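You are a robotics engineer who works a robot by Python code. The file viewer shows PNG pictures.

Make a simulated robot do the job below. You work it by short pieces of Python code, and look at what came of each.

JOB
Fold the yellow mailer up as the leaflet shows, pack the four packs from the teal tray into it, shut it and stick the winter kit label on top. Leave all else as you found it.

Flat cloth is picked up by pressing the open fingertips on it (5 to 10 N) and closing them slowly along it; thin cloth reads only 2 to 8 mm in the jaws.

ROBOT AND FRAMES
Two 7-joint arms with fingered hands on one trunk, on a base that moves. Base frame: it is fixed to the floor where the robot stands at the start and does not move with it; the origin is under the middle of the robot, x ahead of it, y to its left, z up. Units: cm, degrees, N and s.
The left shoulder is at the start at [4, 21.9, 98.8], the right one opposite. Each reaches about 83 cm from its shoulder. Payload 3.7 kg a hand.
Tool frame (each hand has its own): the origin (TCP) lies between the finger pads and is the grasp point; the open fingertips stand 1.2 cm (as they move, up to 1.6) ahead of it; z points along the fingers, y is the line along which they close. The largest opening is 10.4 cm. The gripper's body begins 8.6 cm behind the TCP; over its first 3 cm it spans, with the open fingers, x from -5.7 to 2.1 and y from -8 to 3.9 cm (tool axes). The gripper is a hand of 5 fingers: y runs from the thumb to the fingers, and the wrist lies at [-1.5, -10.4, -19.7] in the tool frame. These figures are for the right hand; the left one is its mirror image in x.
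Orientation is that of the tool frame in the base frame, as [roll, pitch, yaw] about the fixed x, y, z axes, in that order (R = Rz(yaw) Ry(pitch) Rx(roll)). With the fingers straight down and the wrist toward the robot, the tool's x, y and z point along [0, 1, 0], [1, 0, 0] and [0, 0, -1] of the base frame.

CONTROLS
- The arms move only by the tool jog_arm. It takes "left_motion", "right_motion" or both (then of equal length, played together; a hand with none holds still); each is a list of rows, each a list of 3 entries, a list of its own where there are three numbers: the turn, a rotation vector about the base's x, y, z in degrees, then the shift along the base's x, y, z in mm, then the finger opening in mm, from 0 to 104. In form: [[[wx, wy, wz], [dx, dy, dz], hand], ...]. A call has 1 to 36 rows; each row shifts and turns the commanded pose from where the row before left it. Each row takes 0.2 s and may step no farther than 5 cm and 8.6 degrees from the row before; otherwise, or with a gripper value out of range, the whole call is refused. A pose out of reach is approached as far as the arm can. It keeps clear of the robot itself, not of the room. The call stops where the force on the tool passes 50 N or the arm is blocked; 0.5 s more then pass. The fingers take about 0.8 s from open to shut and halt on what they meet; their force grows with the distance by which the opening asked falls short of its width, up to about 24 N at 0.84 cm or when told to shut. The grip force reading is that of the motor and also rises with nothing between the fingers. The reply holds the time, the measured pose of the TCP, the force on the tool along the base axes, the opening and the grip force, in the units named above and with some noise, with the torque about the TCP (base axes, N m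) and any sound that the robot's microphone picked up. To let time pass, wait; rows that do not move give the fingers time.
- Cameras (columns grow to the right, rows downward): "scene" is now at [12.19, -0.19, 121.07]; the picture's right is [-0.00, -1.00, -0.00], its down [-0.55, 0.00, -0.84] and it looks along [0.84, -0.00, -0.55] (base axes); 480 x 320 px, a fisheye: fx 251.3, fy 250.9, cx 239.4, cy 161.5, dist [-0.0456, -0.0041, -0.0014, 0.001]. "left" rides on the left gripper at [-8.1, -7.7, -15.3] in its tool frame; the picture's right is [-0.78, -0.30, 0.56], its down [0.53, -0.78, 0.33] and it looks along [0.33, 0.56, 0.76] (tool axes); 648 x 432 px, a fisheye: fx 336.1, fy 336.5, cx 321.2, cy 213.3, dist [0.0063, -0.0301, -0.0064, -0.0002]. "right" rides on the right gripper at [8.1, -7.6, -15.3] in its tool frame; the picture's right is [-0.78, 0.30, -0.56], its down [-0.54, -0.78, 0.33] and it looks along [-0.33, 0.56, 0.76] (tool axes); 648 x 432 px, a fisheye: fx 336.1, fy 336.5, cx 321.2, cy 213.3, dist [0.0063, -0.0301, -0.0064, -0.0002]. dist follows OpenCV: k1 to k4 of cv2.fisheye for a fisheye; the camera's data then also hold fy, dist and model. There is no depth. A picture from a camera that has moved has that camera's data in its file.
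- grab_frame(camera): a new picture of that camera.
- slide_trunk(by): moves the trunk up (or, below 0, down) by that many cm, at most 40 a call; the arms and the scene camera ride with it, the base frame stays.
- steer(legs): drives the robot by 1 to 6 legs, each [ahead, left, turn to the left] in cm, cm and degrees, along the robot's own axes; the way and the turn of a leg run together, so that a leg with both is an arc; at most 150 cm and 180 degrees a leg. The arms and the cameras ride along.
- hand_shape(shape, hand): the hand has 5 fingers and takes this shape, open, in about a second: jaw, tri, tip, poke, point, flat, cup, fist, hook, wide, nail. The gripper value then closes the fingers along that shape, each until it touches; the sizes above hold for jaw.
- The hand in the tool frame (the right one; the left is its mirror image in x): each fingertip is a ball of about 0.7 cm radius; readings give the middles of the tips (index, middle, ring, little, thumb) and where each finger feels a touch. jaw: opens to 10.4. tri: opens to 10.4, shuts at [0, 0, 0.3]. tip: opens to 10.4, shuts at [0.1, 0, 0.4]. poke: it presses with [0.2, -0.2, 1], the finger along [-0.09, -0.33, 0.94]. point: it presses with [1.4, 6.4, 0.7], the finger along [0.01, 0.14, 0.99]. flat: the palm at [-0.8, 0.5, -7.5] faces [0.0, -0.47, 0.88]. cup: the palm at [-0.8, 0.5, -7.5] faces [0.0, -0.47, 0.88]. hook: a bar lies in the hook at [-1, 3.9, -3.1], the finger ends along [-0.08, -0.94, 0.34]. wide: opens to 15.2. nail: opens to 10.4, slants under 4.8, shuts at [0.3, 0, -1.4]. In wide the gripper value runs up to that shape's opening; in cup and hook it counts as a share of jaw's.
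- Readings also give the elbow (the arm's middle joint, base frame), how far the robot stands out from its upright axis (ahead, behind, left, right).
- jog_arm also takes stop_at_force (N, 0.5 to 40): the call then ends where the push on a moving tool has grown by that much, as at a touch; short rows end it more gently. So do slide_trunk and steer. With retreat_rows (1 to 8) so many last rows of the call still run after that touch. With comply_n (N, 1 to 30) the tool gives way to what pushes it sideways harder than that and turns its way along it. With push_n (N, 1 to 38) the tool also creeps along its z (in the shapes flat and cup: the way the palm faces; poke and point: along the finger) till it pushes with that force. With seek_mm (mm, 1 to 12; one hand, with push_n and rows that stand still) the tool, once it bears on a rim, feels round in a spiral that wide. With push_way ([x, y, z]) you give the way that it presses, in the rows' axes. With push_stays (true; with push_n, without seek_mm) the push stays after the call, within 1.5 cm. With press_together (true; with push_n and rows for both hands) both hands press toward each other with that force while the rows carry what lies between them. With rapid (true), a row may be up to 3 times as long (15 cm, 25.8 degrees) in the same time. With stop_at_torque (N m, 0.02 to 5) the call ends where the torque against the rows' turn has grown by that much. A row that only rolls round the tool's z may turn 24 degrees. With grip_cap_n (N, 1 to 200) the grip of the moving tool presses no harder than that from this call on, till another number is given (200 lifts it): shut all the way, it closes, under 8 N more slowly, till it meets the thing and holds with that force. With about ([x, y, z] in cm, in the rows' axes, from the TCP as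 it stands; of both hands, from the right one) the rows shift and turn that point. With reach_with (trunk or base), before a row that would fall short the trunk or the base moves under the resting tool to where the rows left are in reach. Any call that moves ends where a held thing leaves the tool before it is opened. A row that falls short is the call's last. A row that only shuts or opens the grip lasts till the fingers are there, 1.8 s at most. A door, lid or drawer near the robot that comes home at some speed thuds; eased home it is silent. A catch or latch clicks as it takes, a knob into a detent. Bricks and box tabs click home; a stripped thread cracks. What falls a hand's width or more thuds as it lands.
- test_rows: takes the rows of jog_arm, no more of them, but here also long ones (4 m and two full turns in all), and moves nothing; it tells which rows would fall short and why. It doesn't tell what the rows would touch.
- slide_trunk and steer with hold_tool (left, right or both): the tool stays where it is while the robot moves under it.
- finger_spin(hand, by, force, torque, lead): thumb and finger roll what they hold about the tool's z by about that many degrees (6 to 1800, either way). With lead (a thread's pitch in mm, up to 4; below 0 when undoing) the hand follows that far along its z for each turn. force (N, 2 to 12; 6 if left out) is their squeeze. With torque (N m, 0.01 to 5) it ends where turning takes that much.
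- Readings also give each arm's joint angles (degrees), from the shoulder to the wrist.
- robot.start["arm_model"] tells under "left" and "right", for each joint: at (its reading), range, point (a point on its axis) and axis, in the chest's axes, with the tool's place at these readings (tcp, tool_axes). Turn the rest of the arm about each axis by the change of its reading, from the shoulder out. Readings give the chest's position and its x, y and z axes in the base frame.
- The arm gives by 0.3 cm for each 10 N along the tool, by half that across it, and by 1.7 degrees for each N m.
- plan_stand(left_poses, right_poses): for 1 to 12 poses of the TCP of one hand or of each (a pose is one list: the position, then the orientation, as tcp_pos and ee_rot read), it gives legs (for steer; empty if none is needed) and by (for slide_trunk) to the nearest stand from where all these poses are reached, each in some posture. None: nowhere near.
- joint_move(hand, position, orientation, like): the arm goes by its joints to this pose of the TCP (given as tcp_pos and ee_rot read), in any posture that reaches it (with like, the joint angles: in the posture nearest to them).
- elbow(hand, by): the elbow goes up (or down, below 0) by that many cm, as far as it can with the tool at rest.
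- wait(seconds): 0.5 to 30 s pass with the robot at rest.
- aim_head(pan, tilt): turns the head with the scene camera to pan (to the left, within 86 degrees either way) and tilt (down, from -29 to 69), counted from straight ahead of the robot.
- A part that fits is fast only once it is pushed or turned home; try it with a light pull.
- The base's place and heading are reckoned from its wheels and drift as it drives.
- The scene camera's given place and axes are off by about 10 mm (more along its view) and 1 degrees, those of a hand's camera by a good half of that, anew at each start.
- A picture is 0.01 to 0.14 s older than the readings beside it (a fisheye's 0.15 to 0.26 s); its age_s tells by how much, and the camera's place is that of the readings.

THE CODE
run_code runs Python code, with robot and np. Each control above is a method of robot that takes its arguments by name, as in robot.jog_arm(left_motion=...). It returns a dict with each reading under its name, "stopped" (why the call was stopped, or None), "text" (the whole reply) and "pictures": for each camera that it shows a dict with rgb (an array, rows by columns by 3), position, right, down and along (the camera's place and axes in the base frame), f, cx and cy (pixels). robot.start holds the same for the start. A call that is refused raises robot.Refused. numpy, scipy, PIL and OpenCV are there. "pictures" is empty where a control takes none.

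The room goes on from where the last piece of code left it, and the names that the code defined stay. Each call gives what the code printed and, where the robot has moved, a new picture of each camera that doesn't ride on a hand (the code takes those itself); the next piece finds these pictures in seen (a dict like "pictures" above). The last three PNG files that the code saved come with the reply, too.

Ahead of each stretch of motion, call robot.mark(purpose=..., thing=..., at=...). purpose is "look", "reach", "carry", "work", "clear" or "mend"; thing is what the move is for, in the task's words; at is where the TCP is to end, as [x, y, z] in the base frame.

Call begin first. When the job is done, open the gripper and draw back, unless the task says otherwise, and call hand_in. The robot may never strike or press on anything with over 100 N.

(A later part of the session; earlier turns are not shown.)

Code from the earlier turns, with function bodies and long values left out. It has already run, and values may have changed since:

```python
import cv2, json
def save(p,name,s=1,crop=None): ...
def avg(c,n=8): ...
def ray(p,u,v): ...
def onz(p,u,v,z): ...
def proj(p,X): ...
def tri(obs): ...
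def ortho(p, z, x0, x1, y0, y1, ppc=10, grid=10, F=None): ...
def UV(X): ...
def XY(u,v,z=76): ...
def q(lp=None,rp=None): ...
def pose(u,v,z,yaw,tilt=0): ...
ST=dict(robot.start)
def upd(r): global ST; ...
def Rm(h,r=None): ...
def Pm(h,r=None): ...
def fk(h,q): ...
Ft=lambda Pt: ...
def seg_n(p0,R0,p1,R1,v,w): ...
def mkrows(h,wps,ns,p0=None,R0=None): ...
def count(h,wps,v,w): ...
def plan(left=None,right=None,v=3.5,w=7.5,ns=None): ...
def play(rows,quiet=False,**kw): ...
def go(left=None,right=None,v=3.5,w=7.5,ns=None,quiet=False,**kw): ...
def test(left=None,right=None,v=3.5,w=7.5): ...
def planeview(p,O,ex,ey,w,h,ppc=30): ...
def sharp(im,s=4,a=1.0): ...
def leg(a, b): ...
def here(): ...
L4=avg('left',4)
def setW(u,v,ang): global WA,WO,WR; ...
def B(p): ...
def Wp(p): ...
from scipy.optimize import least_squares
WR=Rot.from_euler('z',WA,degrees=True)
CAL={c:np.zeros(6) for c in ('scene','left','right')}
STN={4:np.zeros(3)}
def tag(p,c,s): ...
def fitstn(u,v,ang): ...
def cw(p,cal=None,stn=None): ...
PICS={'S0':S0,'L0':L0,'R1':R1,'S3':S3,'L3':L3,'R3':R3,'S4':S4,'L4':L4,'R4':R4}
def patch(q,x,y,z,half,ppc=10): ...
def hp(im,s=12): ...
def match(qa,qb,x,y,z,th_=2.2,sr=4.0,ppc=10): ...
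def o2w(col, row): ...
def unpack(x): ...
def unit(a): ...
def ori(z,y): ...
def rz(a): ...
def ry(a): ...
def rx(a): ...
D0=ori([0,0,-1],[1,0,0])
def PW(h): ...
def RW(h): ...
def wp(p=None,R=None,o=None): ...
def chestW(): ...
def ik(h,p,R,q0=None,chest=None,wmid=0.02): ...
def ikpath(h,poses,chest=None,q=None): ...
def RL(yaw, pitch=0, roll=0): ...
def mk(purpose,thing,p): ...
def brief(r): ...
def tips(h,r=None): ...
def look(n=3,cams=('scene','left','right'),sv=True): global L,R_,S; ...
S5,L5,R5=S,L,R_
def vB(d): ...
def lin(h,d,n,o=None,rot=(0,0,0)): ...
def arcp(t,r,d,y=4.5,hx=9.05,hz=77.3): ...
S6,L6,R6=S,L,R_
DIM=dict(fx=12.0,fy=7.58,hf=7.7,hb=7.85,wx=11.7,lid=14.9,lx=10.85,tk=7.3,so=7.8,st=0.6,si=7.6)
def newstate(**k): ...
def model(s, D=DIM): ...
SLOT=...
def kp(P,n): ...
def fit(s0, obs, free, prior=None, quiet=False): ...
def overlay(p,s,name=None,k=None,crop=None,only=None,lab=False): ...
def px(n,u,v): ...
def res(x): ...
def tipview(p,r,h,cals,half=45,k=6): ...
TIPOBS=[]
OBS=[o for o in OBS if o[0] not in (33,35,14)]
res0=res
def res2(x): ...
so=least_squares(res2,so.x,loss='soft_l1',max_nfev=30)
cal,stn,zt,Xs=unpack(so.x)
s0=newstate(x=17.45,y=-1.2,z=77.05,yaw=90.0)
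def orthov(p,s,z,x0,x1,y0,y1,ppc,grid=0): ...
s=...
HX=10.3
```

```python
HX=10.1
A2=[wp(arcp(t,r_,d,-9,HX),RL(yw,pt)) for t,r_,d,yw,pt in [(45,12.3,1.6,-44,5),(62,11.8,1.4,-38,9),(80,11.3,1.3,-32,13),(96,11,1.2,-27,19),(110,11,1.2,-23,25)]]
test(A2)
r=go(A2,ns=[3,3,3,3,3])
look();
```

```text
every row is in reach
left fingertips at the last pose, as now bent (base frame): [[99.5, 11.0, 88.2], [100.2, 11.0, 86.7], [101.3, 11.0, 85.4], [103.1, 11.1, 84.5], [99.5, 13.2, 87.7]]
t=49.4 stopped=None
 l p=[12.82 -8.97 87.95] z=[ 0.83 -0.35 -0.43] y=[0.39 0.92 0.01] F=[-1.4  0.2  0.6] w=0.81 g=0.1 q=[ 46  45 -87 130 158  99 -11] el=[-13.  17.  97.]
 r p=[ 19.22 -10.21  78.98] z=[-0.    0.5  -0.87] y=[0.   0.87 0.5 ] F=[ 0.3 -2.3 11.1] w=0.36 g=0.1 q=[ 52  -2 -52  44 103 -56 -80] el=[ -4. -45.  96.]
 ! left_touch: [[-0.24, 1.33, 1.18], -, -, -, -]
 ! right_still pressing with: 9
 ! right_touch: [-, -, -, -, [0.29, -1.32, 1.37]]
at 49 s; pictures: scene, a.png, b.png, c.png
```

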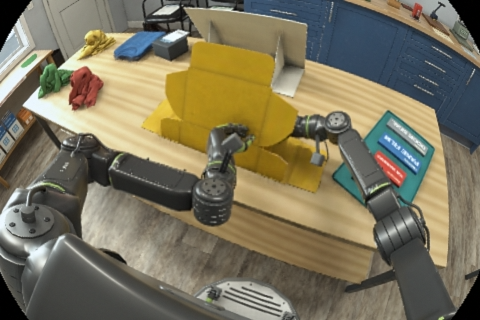

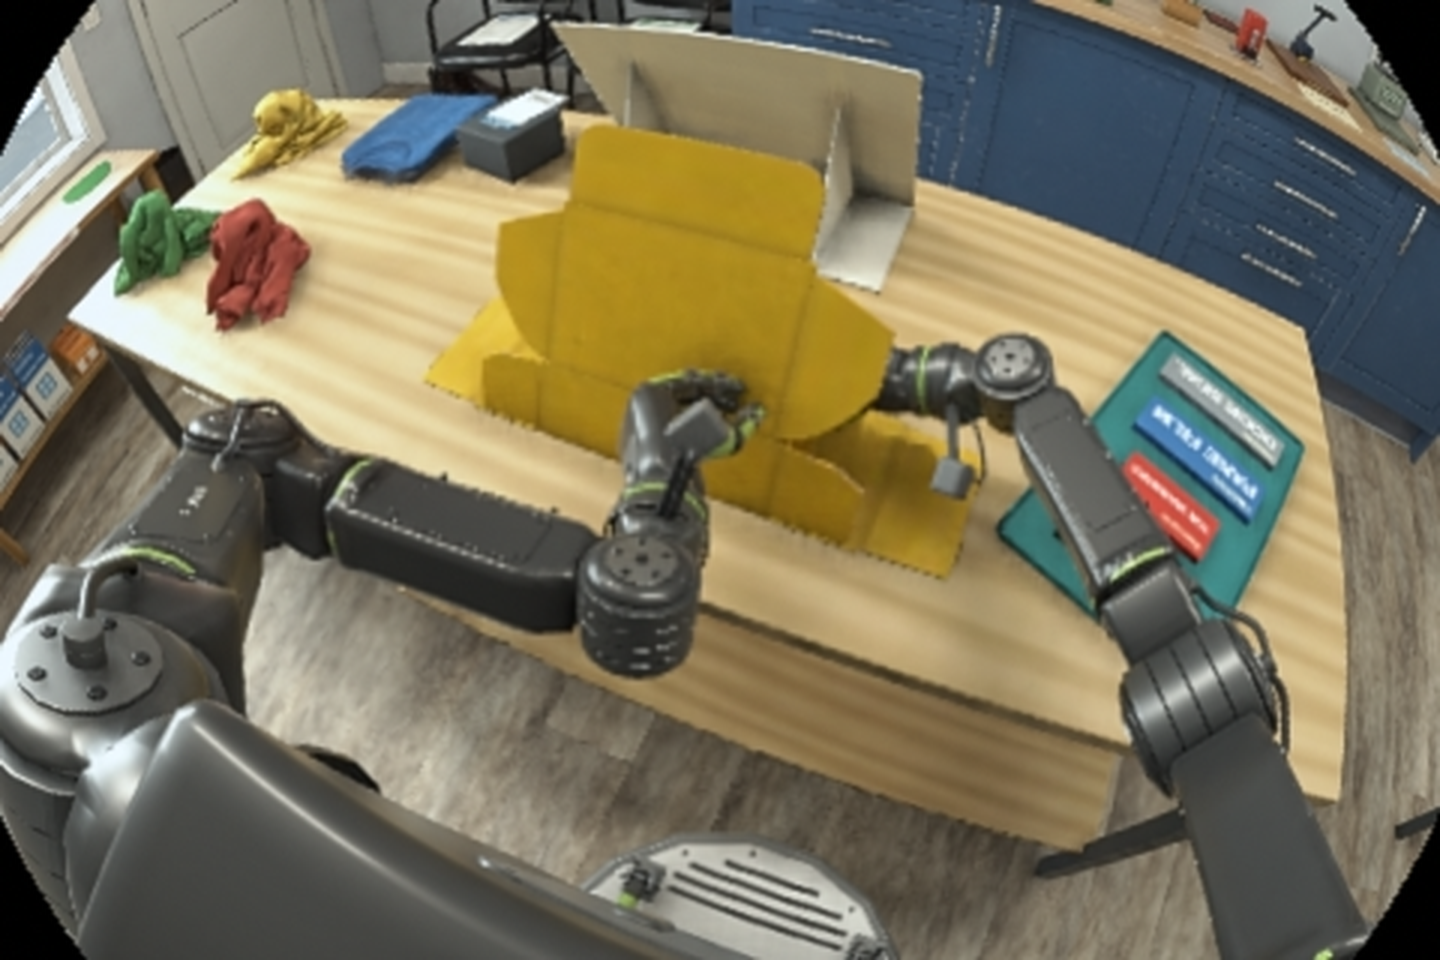

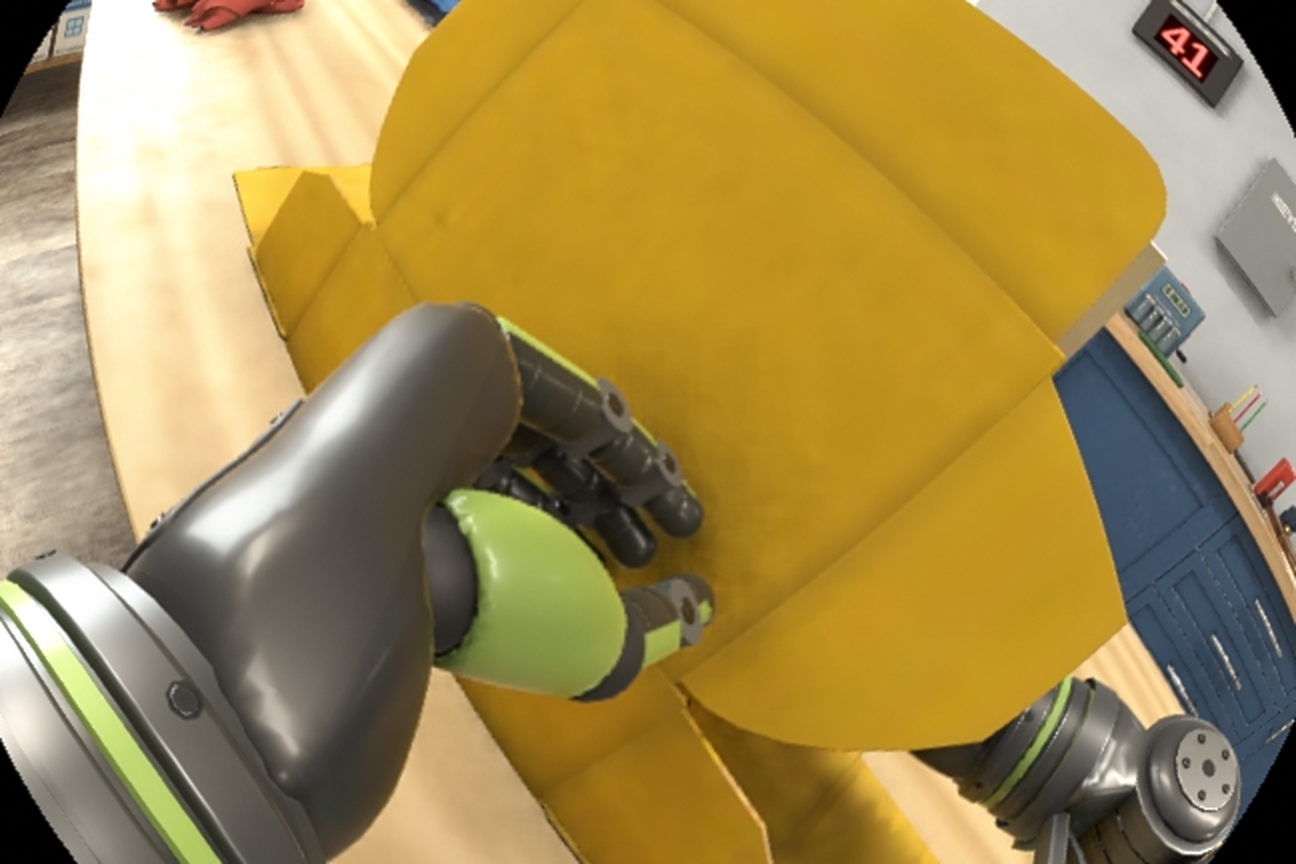

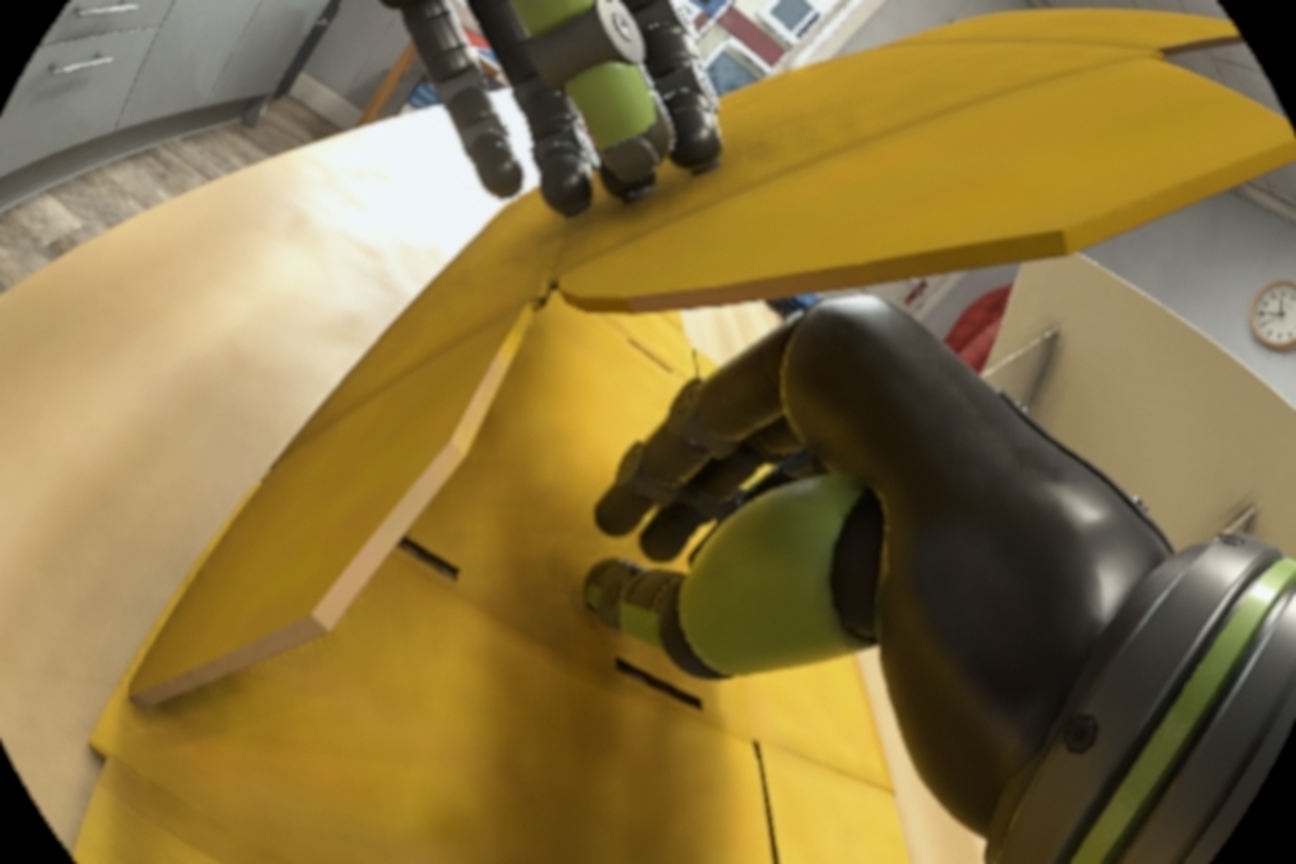

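```python
S7,L7,R7=S,L,R_
s=fit(newstate(x=17.8,y=-1.2,z=77.15,back=107,lid=5,yaw=89),[(R7,'sLB1',457,575),(R7,'sLF1',617,662),(R7,'sLF0',700,705),(R7,'sRF1',628,340),(R7,'sRF0',671,371),(R7,('soL',2),91,746),
 (R7,('eBL',2),322,623),(R7,('eBL',3),455,450),(R7,('eBL',1),137,697),(R7,('dL',4),1063,242),(L7,('lid',1),1064,354),(L7,('dL',5),1128,622),(L7,('siR',2),233,173),(L7,('eBR',2),305,170),(L7,('eBR',1),257,255),
 (S7,('siR',2),424,381),(S7,('siL',2),947,575),(S7,('dR',5),499,223),(S7,('dL',5),894,332),(S7,('tuck',4),598,125),(S7,('tuck',3),803,165)],['x','y','yaw','back','lid','tuck'])
overlay(R7,s,'a.png');overlay(L7,s,'b.png')
r=upd(robot.wait(seconds=1)); print(WR.inv().apply(r['left_ft_force']),r['text'][-400:])
```

```text
{'x': 18.1, 'y': -1.3, 'yaw': 87.9, 'back': 111.1, 'lid': 4.6, 'tuck': -3.9}
res [0.6 0.5 0.9 0.8 0.6 1.5 0.8 0.6 0.3 0.8 1.2 0.8 1.6 1.3 1.  0.6 2.  0.4
 0.7 1.3 2. ]
[-1.8339492   0.08142682  0.3       ] 1.34, 1.18]]
right_joint angles: [52.2, -1.7, -51.8, 43.9, 103.3, -55.6, -80.2]
right_elbow: [95.09, 51.14, 95.5]
trunk travel left (down, up): [-37.6, 9.6]
robot x, y, heading: [130.38, 51.14, -147.6]
stands out: [59.3, 36.0, 49.4, 28.1]
chest position: [130.51, 50.9, 113.74]
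chest axes: [[-0.8431, -0.5377, -0.001], [0.5377, -0.8431, -0.0009], [-0.0003, -0.0013, 1.0]]
head pan, tilt: [22.0, 56.0]
at 50 s; pictures: scene, a.png, b.png
```

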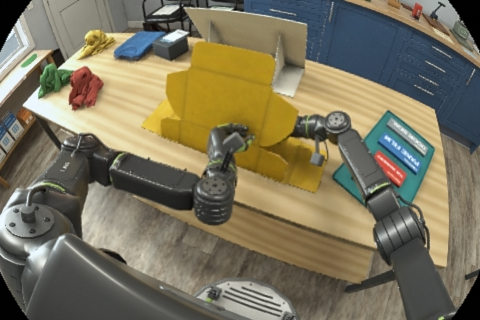

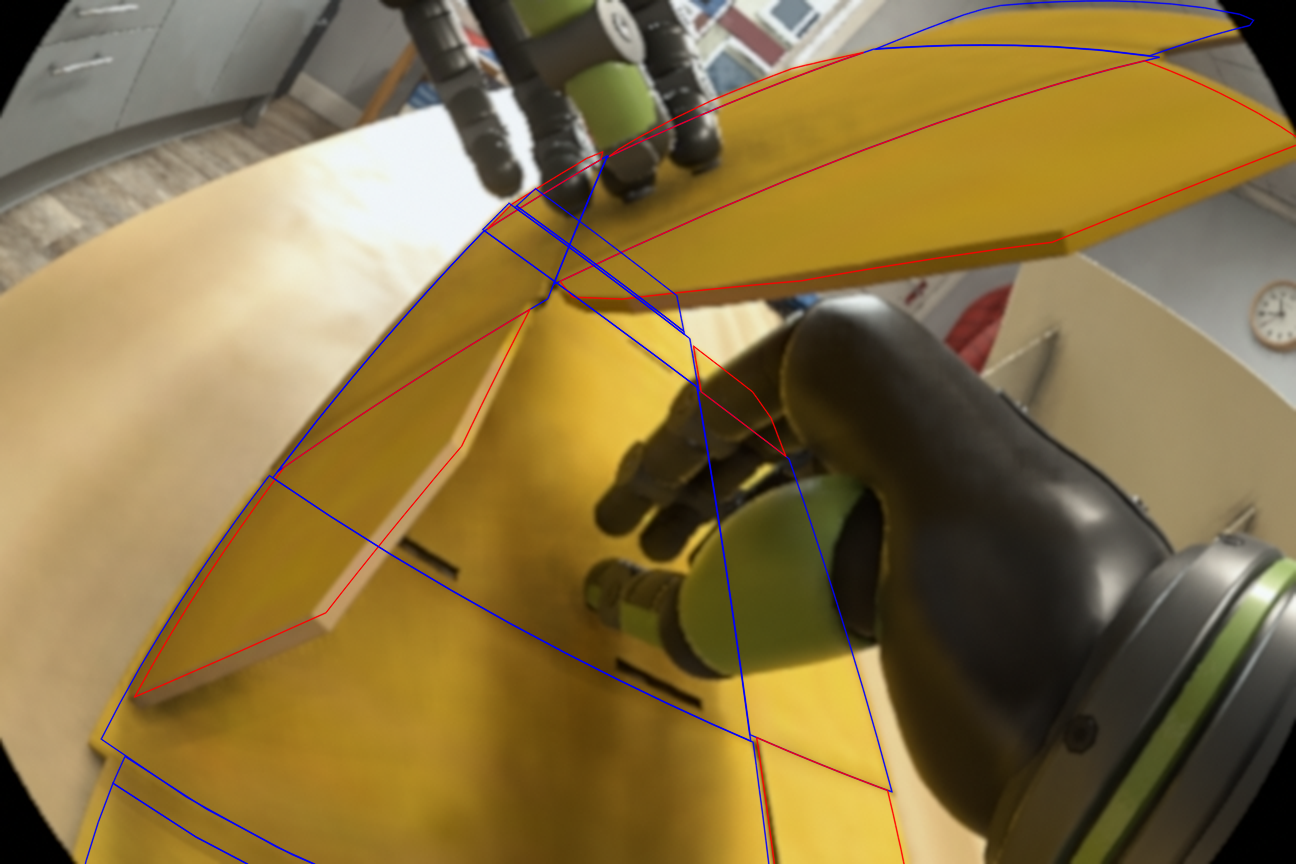

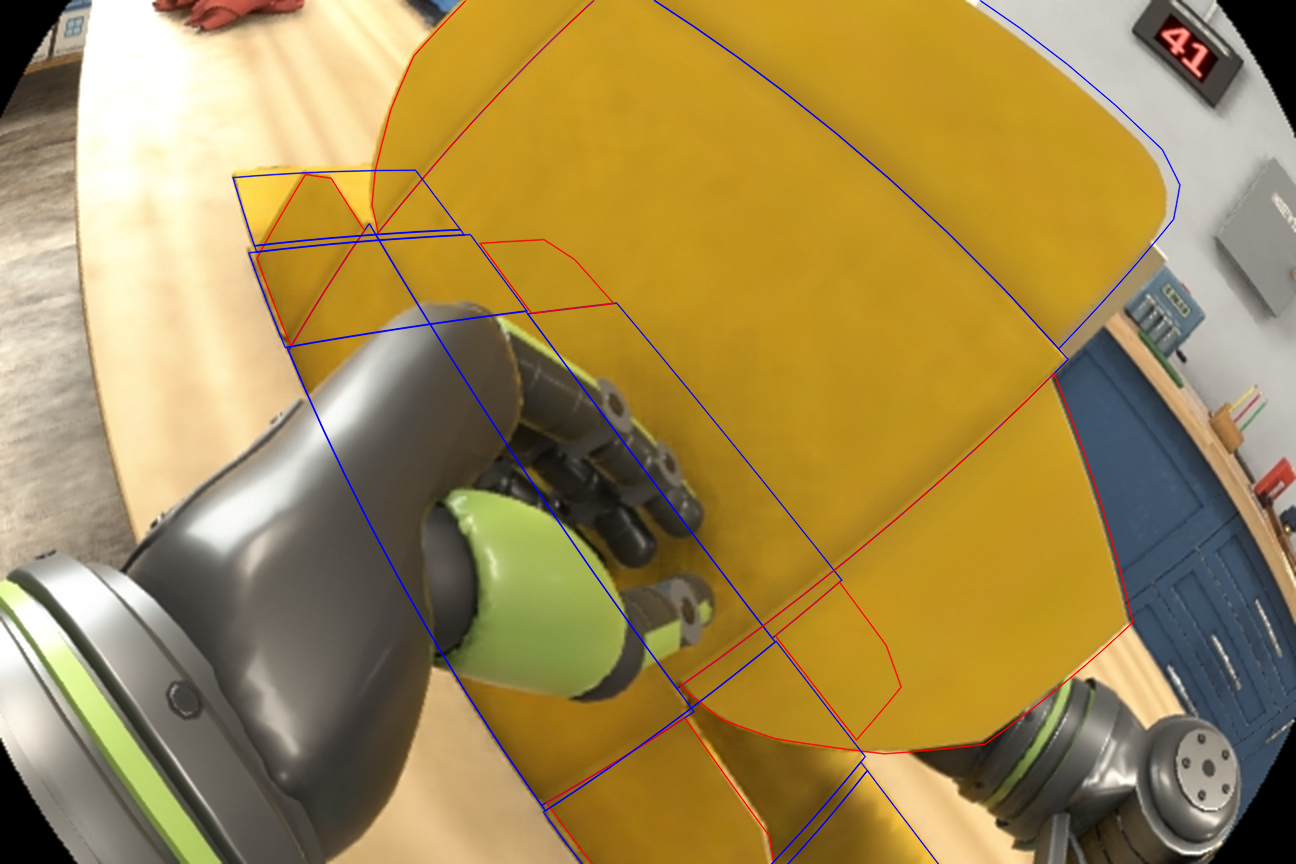

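```python
mk('clear','yellow mailer: back wall',arcp(70,11.5,1.3,-9,10.1))
r=go([wp(arcp(90,11,1.2,-9,10.1),RL(-28,22)),wp(arcp(68,11.5,1.3,-9,10.1),RL(-33,20))],ns=[3,2])
look();
```

```text
t=52.5 stopped=None
 l p=[ 4.69 -9.07 87.39] z=[ 0.79 -0.51 -0.35] y=[ 0.54  0.84 -0.  ] F=[ 0.4 -0.8  0.3] w=0.74 g=0.1 q=[ 33  56 -92 140 138  92  -6] el=[-19.  21.  98.]
 r p=[ 19.17 -10.23  79.  ] z=[-0.    0.5  -0.87] y=[0.   0.87 0.5 ] F=[ 0.7 -0.3  7.7] w=0.66 g=0.0 q=[ 52  -2 -52  44 103 -56 -80] el=[ -4. -45.  96.]
 ! left_touch: [[-0.97, 1.2, 1.29], -, -, -, -]
 ! right_still pressing with: 9
 ! right_touch: [-, -, -, -, [0.37, -1.4, 1.19]]
at 53 s; pictures: scene, a.png, b.png, c.png
```

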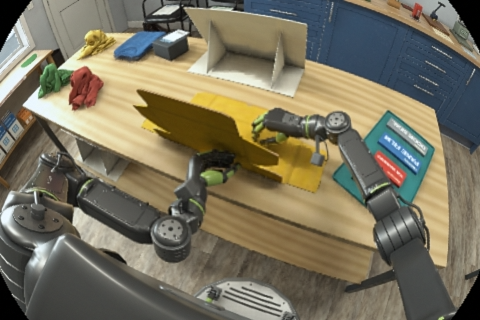

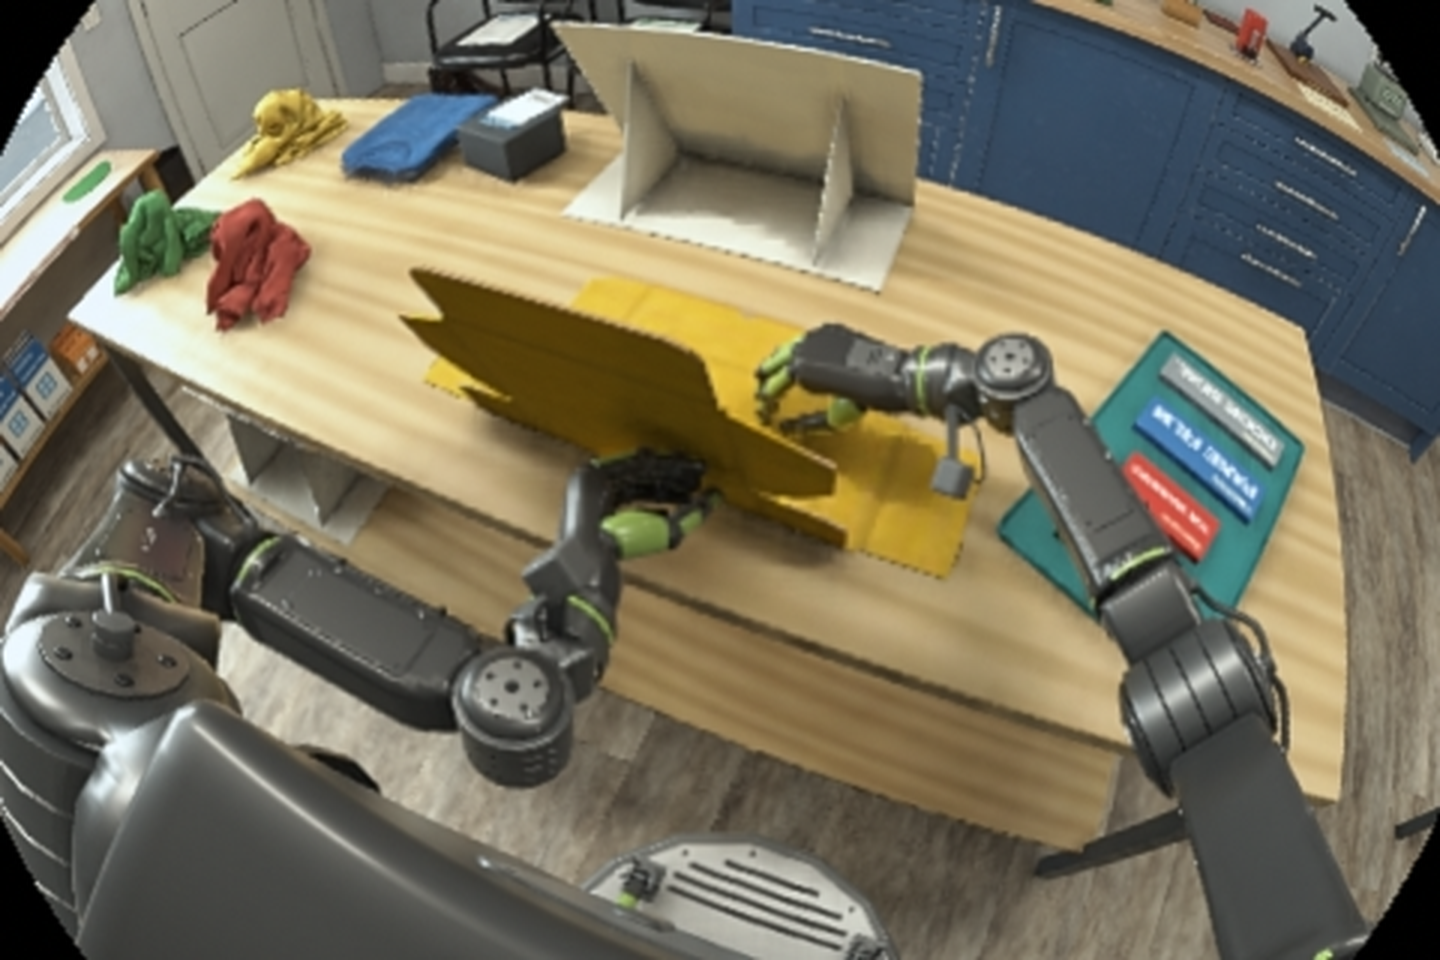

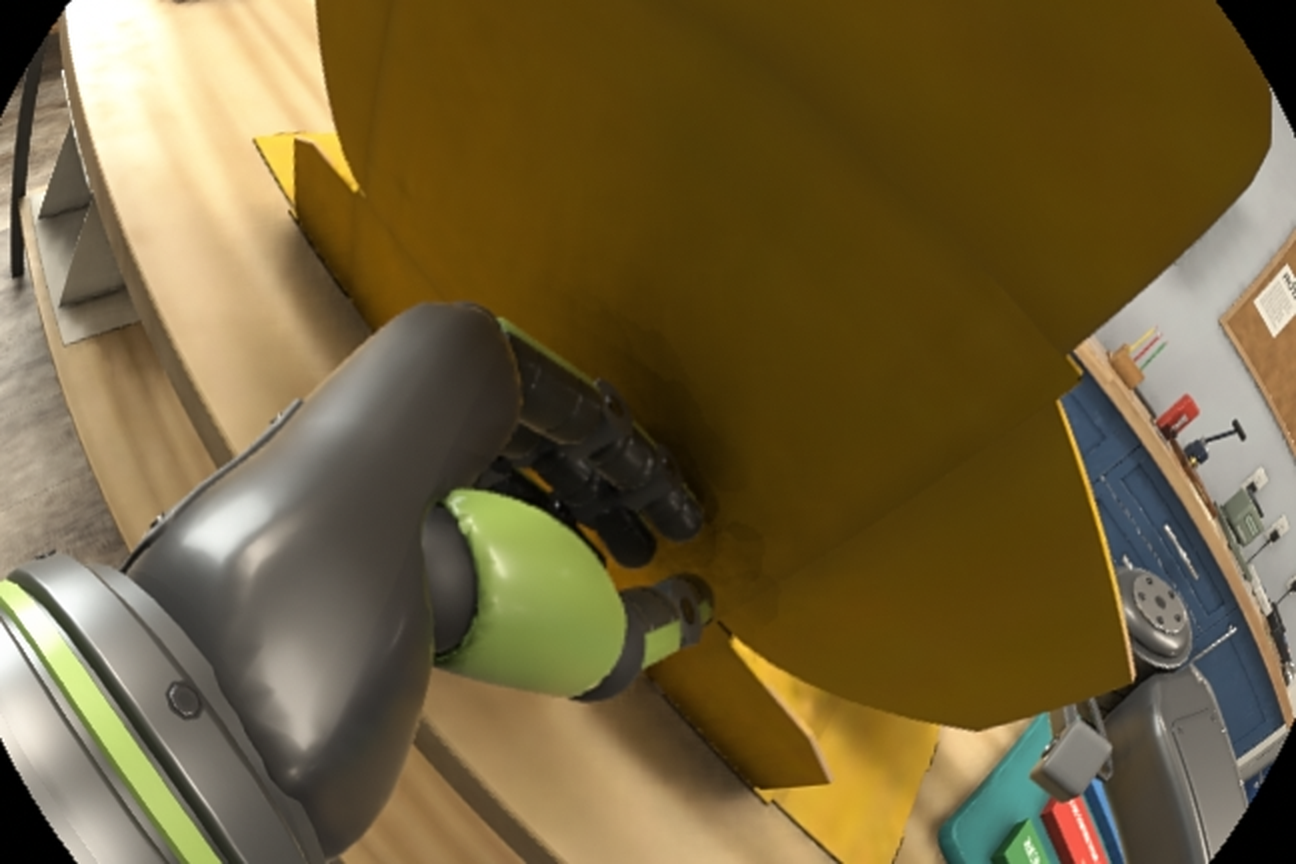

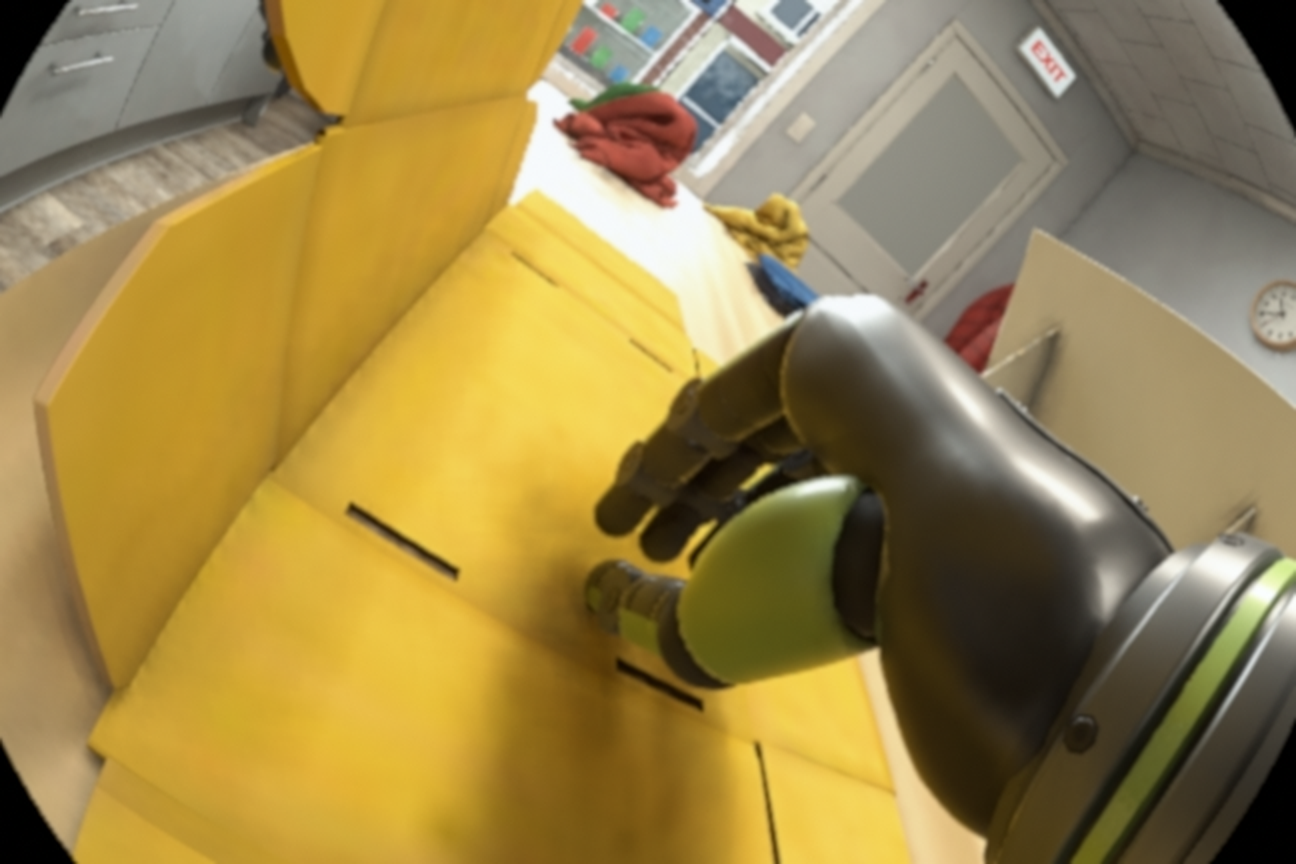

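```python
def meanF(sec=1.5):
    r=upd(robot.wait(seconds=sec)); 
    out={h:WR.inv().apply(r[h+'_ft_force']).round(2) for h in ('left','right')}
    print(out,[ (k,v) for k,v in r.items() if 'mean' in k or 'touch' in k]); return out
meanF(2)
S8,L8,R8=S,L,R_
s=fit(dict(s,back=68,lid=0,tuck=0),[(R8,'sLB0',349,508),(R8,'sLB1',457,575),(R8,'sLF1',617,662),(R8,'sLF0',702,706),(R8,'sRF1',628,340),(R8,'sRF0',671,371),(R8,('soL',2),91,746),
 (R8,('eBL',2),42,400),(R8,('eBL',3),158,222),(R8,('back',1),322,133),(L8,('lid',1),1082,372),(L8,('dL',5),1133,680),(L8,('dL',4),975,730),(L8,('siR',2),254,138),(L8,('eBR',2),296,139),(L8,('eBL',2),831,781),
 (S8,('siR',2),424,381),(S8,('siL',2),947,575),(S8,('dR',5),402,316),(S8,('dL',5),836,465)],['x','y','yaw','back','lid'])
```

```text
{'left': array([0.06, 0.67, 0.4 ]), 'right': array([ 0.6 , -1.31,  8.7 ])} [('left_mean force', [0.03, 0.19, -0.06]), ('right_mean force', [-1.5, 0.86, 8.91]), ('right_touch', [None, None, None, None, [0.44, -1.48, 1.26]])]
{'x': 18.2, 'y': -1.3, 'yaw': 87.7, 'back': 71.1, 'lid': 2.0}
res [0.6 0.6 0.7 0.8 1.4 1.2 1.1 0.4 0.3 0.6 1.3 2.  2.  1.2 0.2 2.3 0.3 2.
 1.5 0.6]
at 55 s; pictures: scene
```

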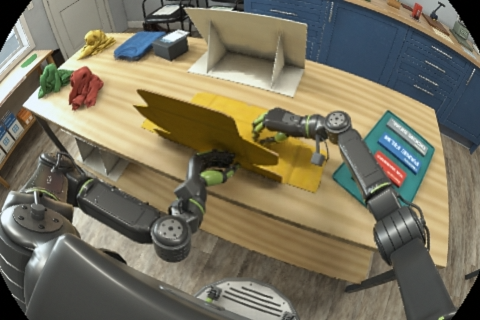

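```python
RH2=rz(45)*D0
mk('reach','yellow mailer: hold its side panel down',[17.5,-24.5,78.7])
r=go(right=[wp([19,-12,82],rx(24)*rz(84)*D0,15),wp([18,-21,82.5],rx(6)*rz(55)*D0,60),wp([17.5,-24.5,80.2],RH2,70)],ns=[2,5,3])
print(tips('right').round(2))
r=play({'right':lin('right',[0,0,-2.4],8)},stop_at_force=3,quiet=True)
r=play({'right':lin('right',[0,0,0],4)},push_n=14,push_way=[0,0,-1],push_stays=True)
print(tips('right').round(2))
```

```text
t=57.4 stopped=None
 l p=[ 4.7  -9.08 87.37] z=[ 0.79 -0.51 -0.35] y=[ 0.54  0.84 -0.  ] F=[-0.8  0.3 -0.3] w=0.74 g=0.1 q=[ 33  56 -92 140 138  92  -6] el=[-19.  21.  98.]
 r p=[ 17.4  -24.41  80.  ] z=[-0.  0. -1.] y=[0.7  0.71 0.  ] F=[-0.8  0.1 -0.5] w=6.94 g=0.0 q=[ 56  23 -70  92  48 -60  20] el=[ -4. -58.  98.]
[[ 19.91 -21.03  79.63]
 [ 21.14 -22.25  79.59]
 [ 22.35 -23.25  80.01]
 [ 23.6  -24.25  81.33]
 [ 14.41 -27.47  79.79]]
t=60.5 stopped=None
 l p=[ 4.5  -8.96 87.45] z=[ 0.79 -0.51 -0.35] y=[ 0.54  0.84 -0.  ] F=[-0.9 -0.6 -0.1] w=0.74 g=0.1 q=[ 33  56 -92 140 138  92  -6] el=[-19.  21.  98.]
 r p=[ 17.57 -24.24  78.46] z=[ 0.01  0.01 -1.  ] y=[0.7  0.71 0.01] F=[-0.8 -0.5 14.8] w=7.14 g=0.0 q=[ 55  22 -70  90  47 -58  19] el=[ -4. -58.  97.]
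 ! left_mean force: [-0.07, -0.12, -0.03]
 ! right_mean force: [-0.15, 0.9, 11.52]
 ! right_still pressing with: 14
 ! right_touch: [-, [-1.12, 4.1, 1.2], -, -, [0.28, -4.82, 1.14]]
[[ 20.08 -20.86  78.13]
 [ 21.27 -22.12  78.12]
 [ 22.51 -23.08  78.51]
 [ 23.76 -24.09  79.84]
 [ 14.46 -27.4   78.08]]
at 60 s; pictures: scene
```

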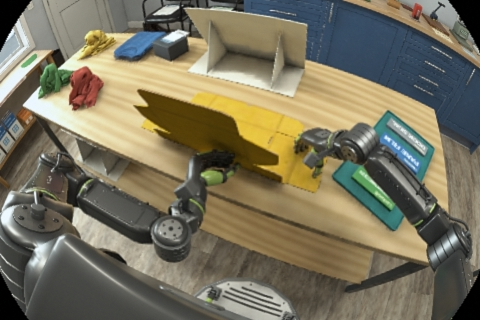

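```python
HX=10.2
A3=[wp(arcp(t,r_,d,-10.3,HX),RL(yw,pt,ro)) for t,r_,d,yw,pt,ro in [(90,11,1.3,-32,20,0),(105,10.7,1.2,-32,25,0),(119,10.5,1.2,-32,30,0),(131,10.3,1.2,-32,35,0)]]
test(A3)
ikpath('left',[(Wp(p),WR.inv()*R) for p,R,o in A3]);
```

```text
every row is in reach
left fingertips at the last pose, as now bent (base frame): [[95.8, 10.5, 86.1], [96.8, 10.4, 84.7], [98.0, 10.3, 83.6], [99.9, 10.1, 83.0], [96.2, 12.8, 85.7]]
[  8.9 -10.3  88.3] [  6.  42. -51. 135. 141.  75. -29.] err 0.00 elbow [-26.  17.  89.] wrist [-13.  -9.  94.]
[ 11.8 -10.3  87.9] [  1.  30. -36. 132. 149.  70. -49.] err 0.00 elbow [-28.  11.  86.] wrist [-9. -9. 95.]
[ 14.2 -10.3  87.1] [  2.  21. -29. 128. 154.  69. -64.] err 0.00 elbow [-28.   7.  84.] wrist [ -6. -10.  96.]
[ 16.1 -10.3  85.9] [  3.  14. -24. 124. 157.  70. -75.] err 0.00 elbow [-27.   3.  83.] wrist [ -4. -10.  96.]
at 60 s; pictures: scene
```

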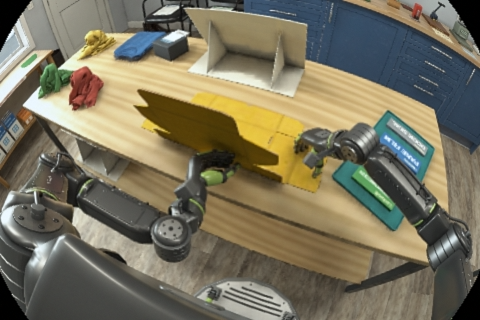

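```python
mk('work','yellow mailer: crease the back wall past upright',arcp(131,10.3,1.2,-10.3,HX))
r=go(A3,ns=[3,2,2,3])
look();
```

```text
t=63.0 stopped=None
 l p=[ 16.03 -10.33  85.91] z=[ 0.69 -0.44 -0.57] y=[ 0.53  0.85 -0.  ] F=[-1.8 -0.8  2.2] w=0.58 g=0.0 q=[ 24  38 -53 124 164  81 -42] el=[-19.  14.  91.]
 r p=[ 17.52 -24.27  78.45] z=[-0.  0. -1.] y=[0.7  0.71 0.  ] F=[-0.3 -0.1 14.8] w=7.02 g=0.3 q=[ 55  22 -70  90  47 -58  19] el=[ -4. -58.  97.]
 ! left_touch: [-, [1.61, 1.44, 0.94], [3.08, 0.78, 0.72], -, -]
 ! right_still pressing with: 14
 ! right_touch: [[1.07, 4.36, 1.14], [-1.12, 4.08, 1.14], -, -, [0.37, -4.8, 1.06]]
at 63 s; pictures: scene, a.png, b.png, c.png
```

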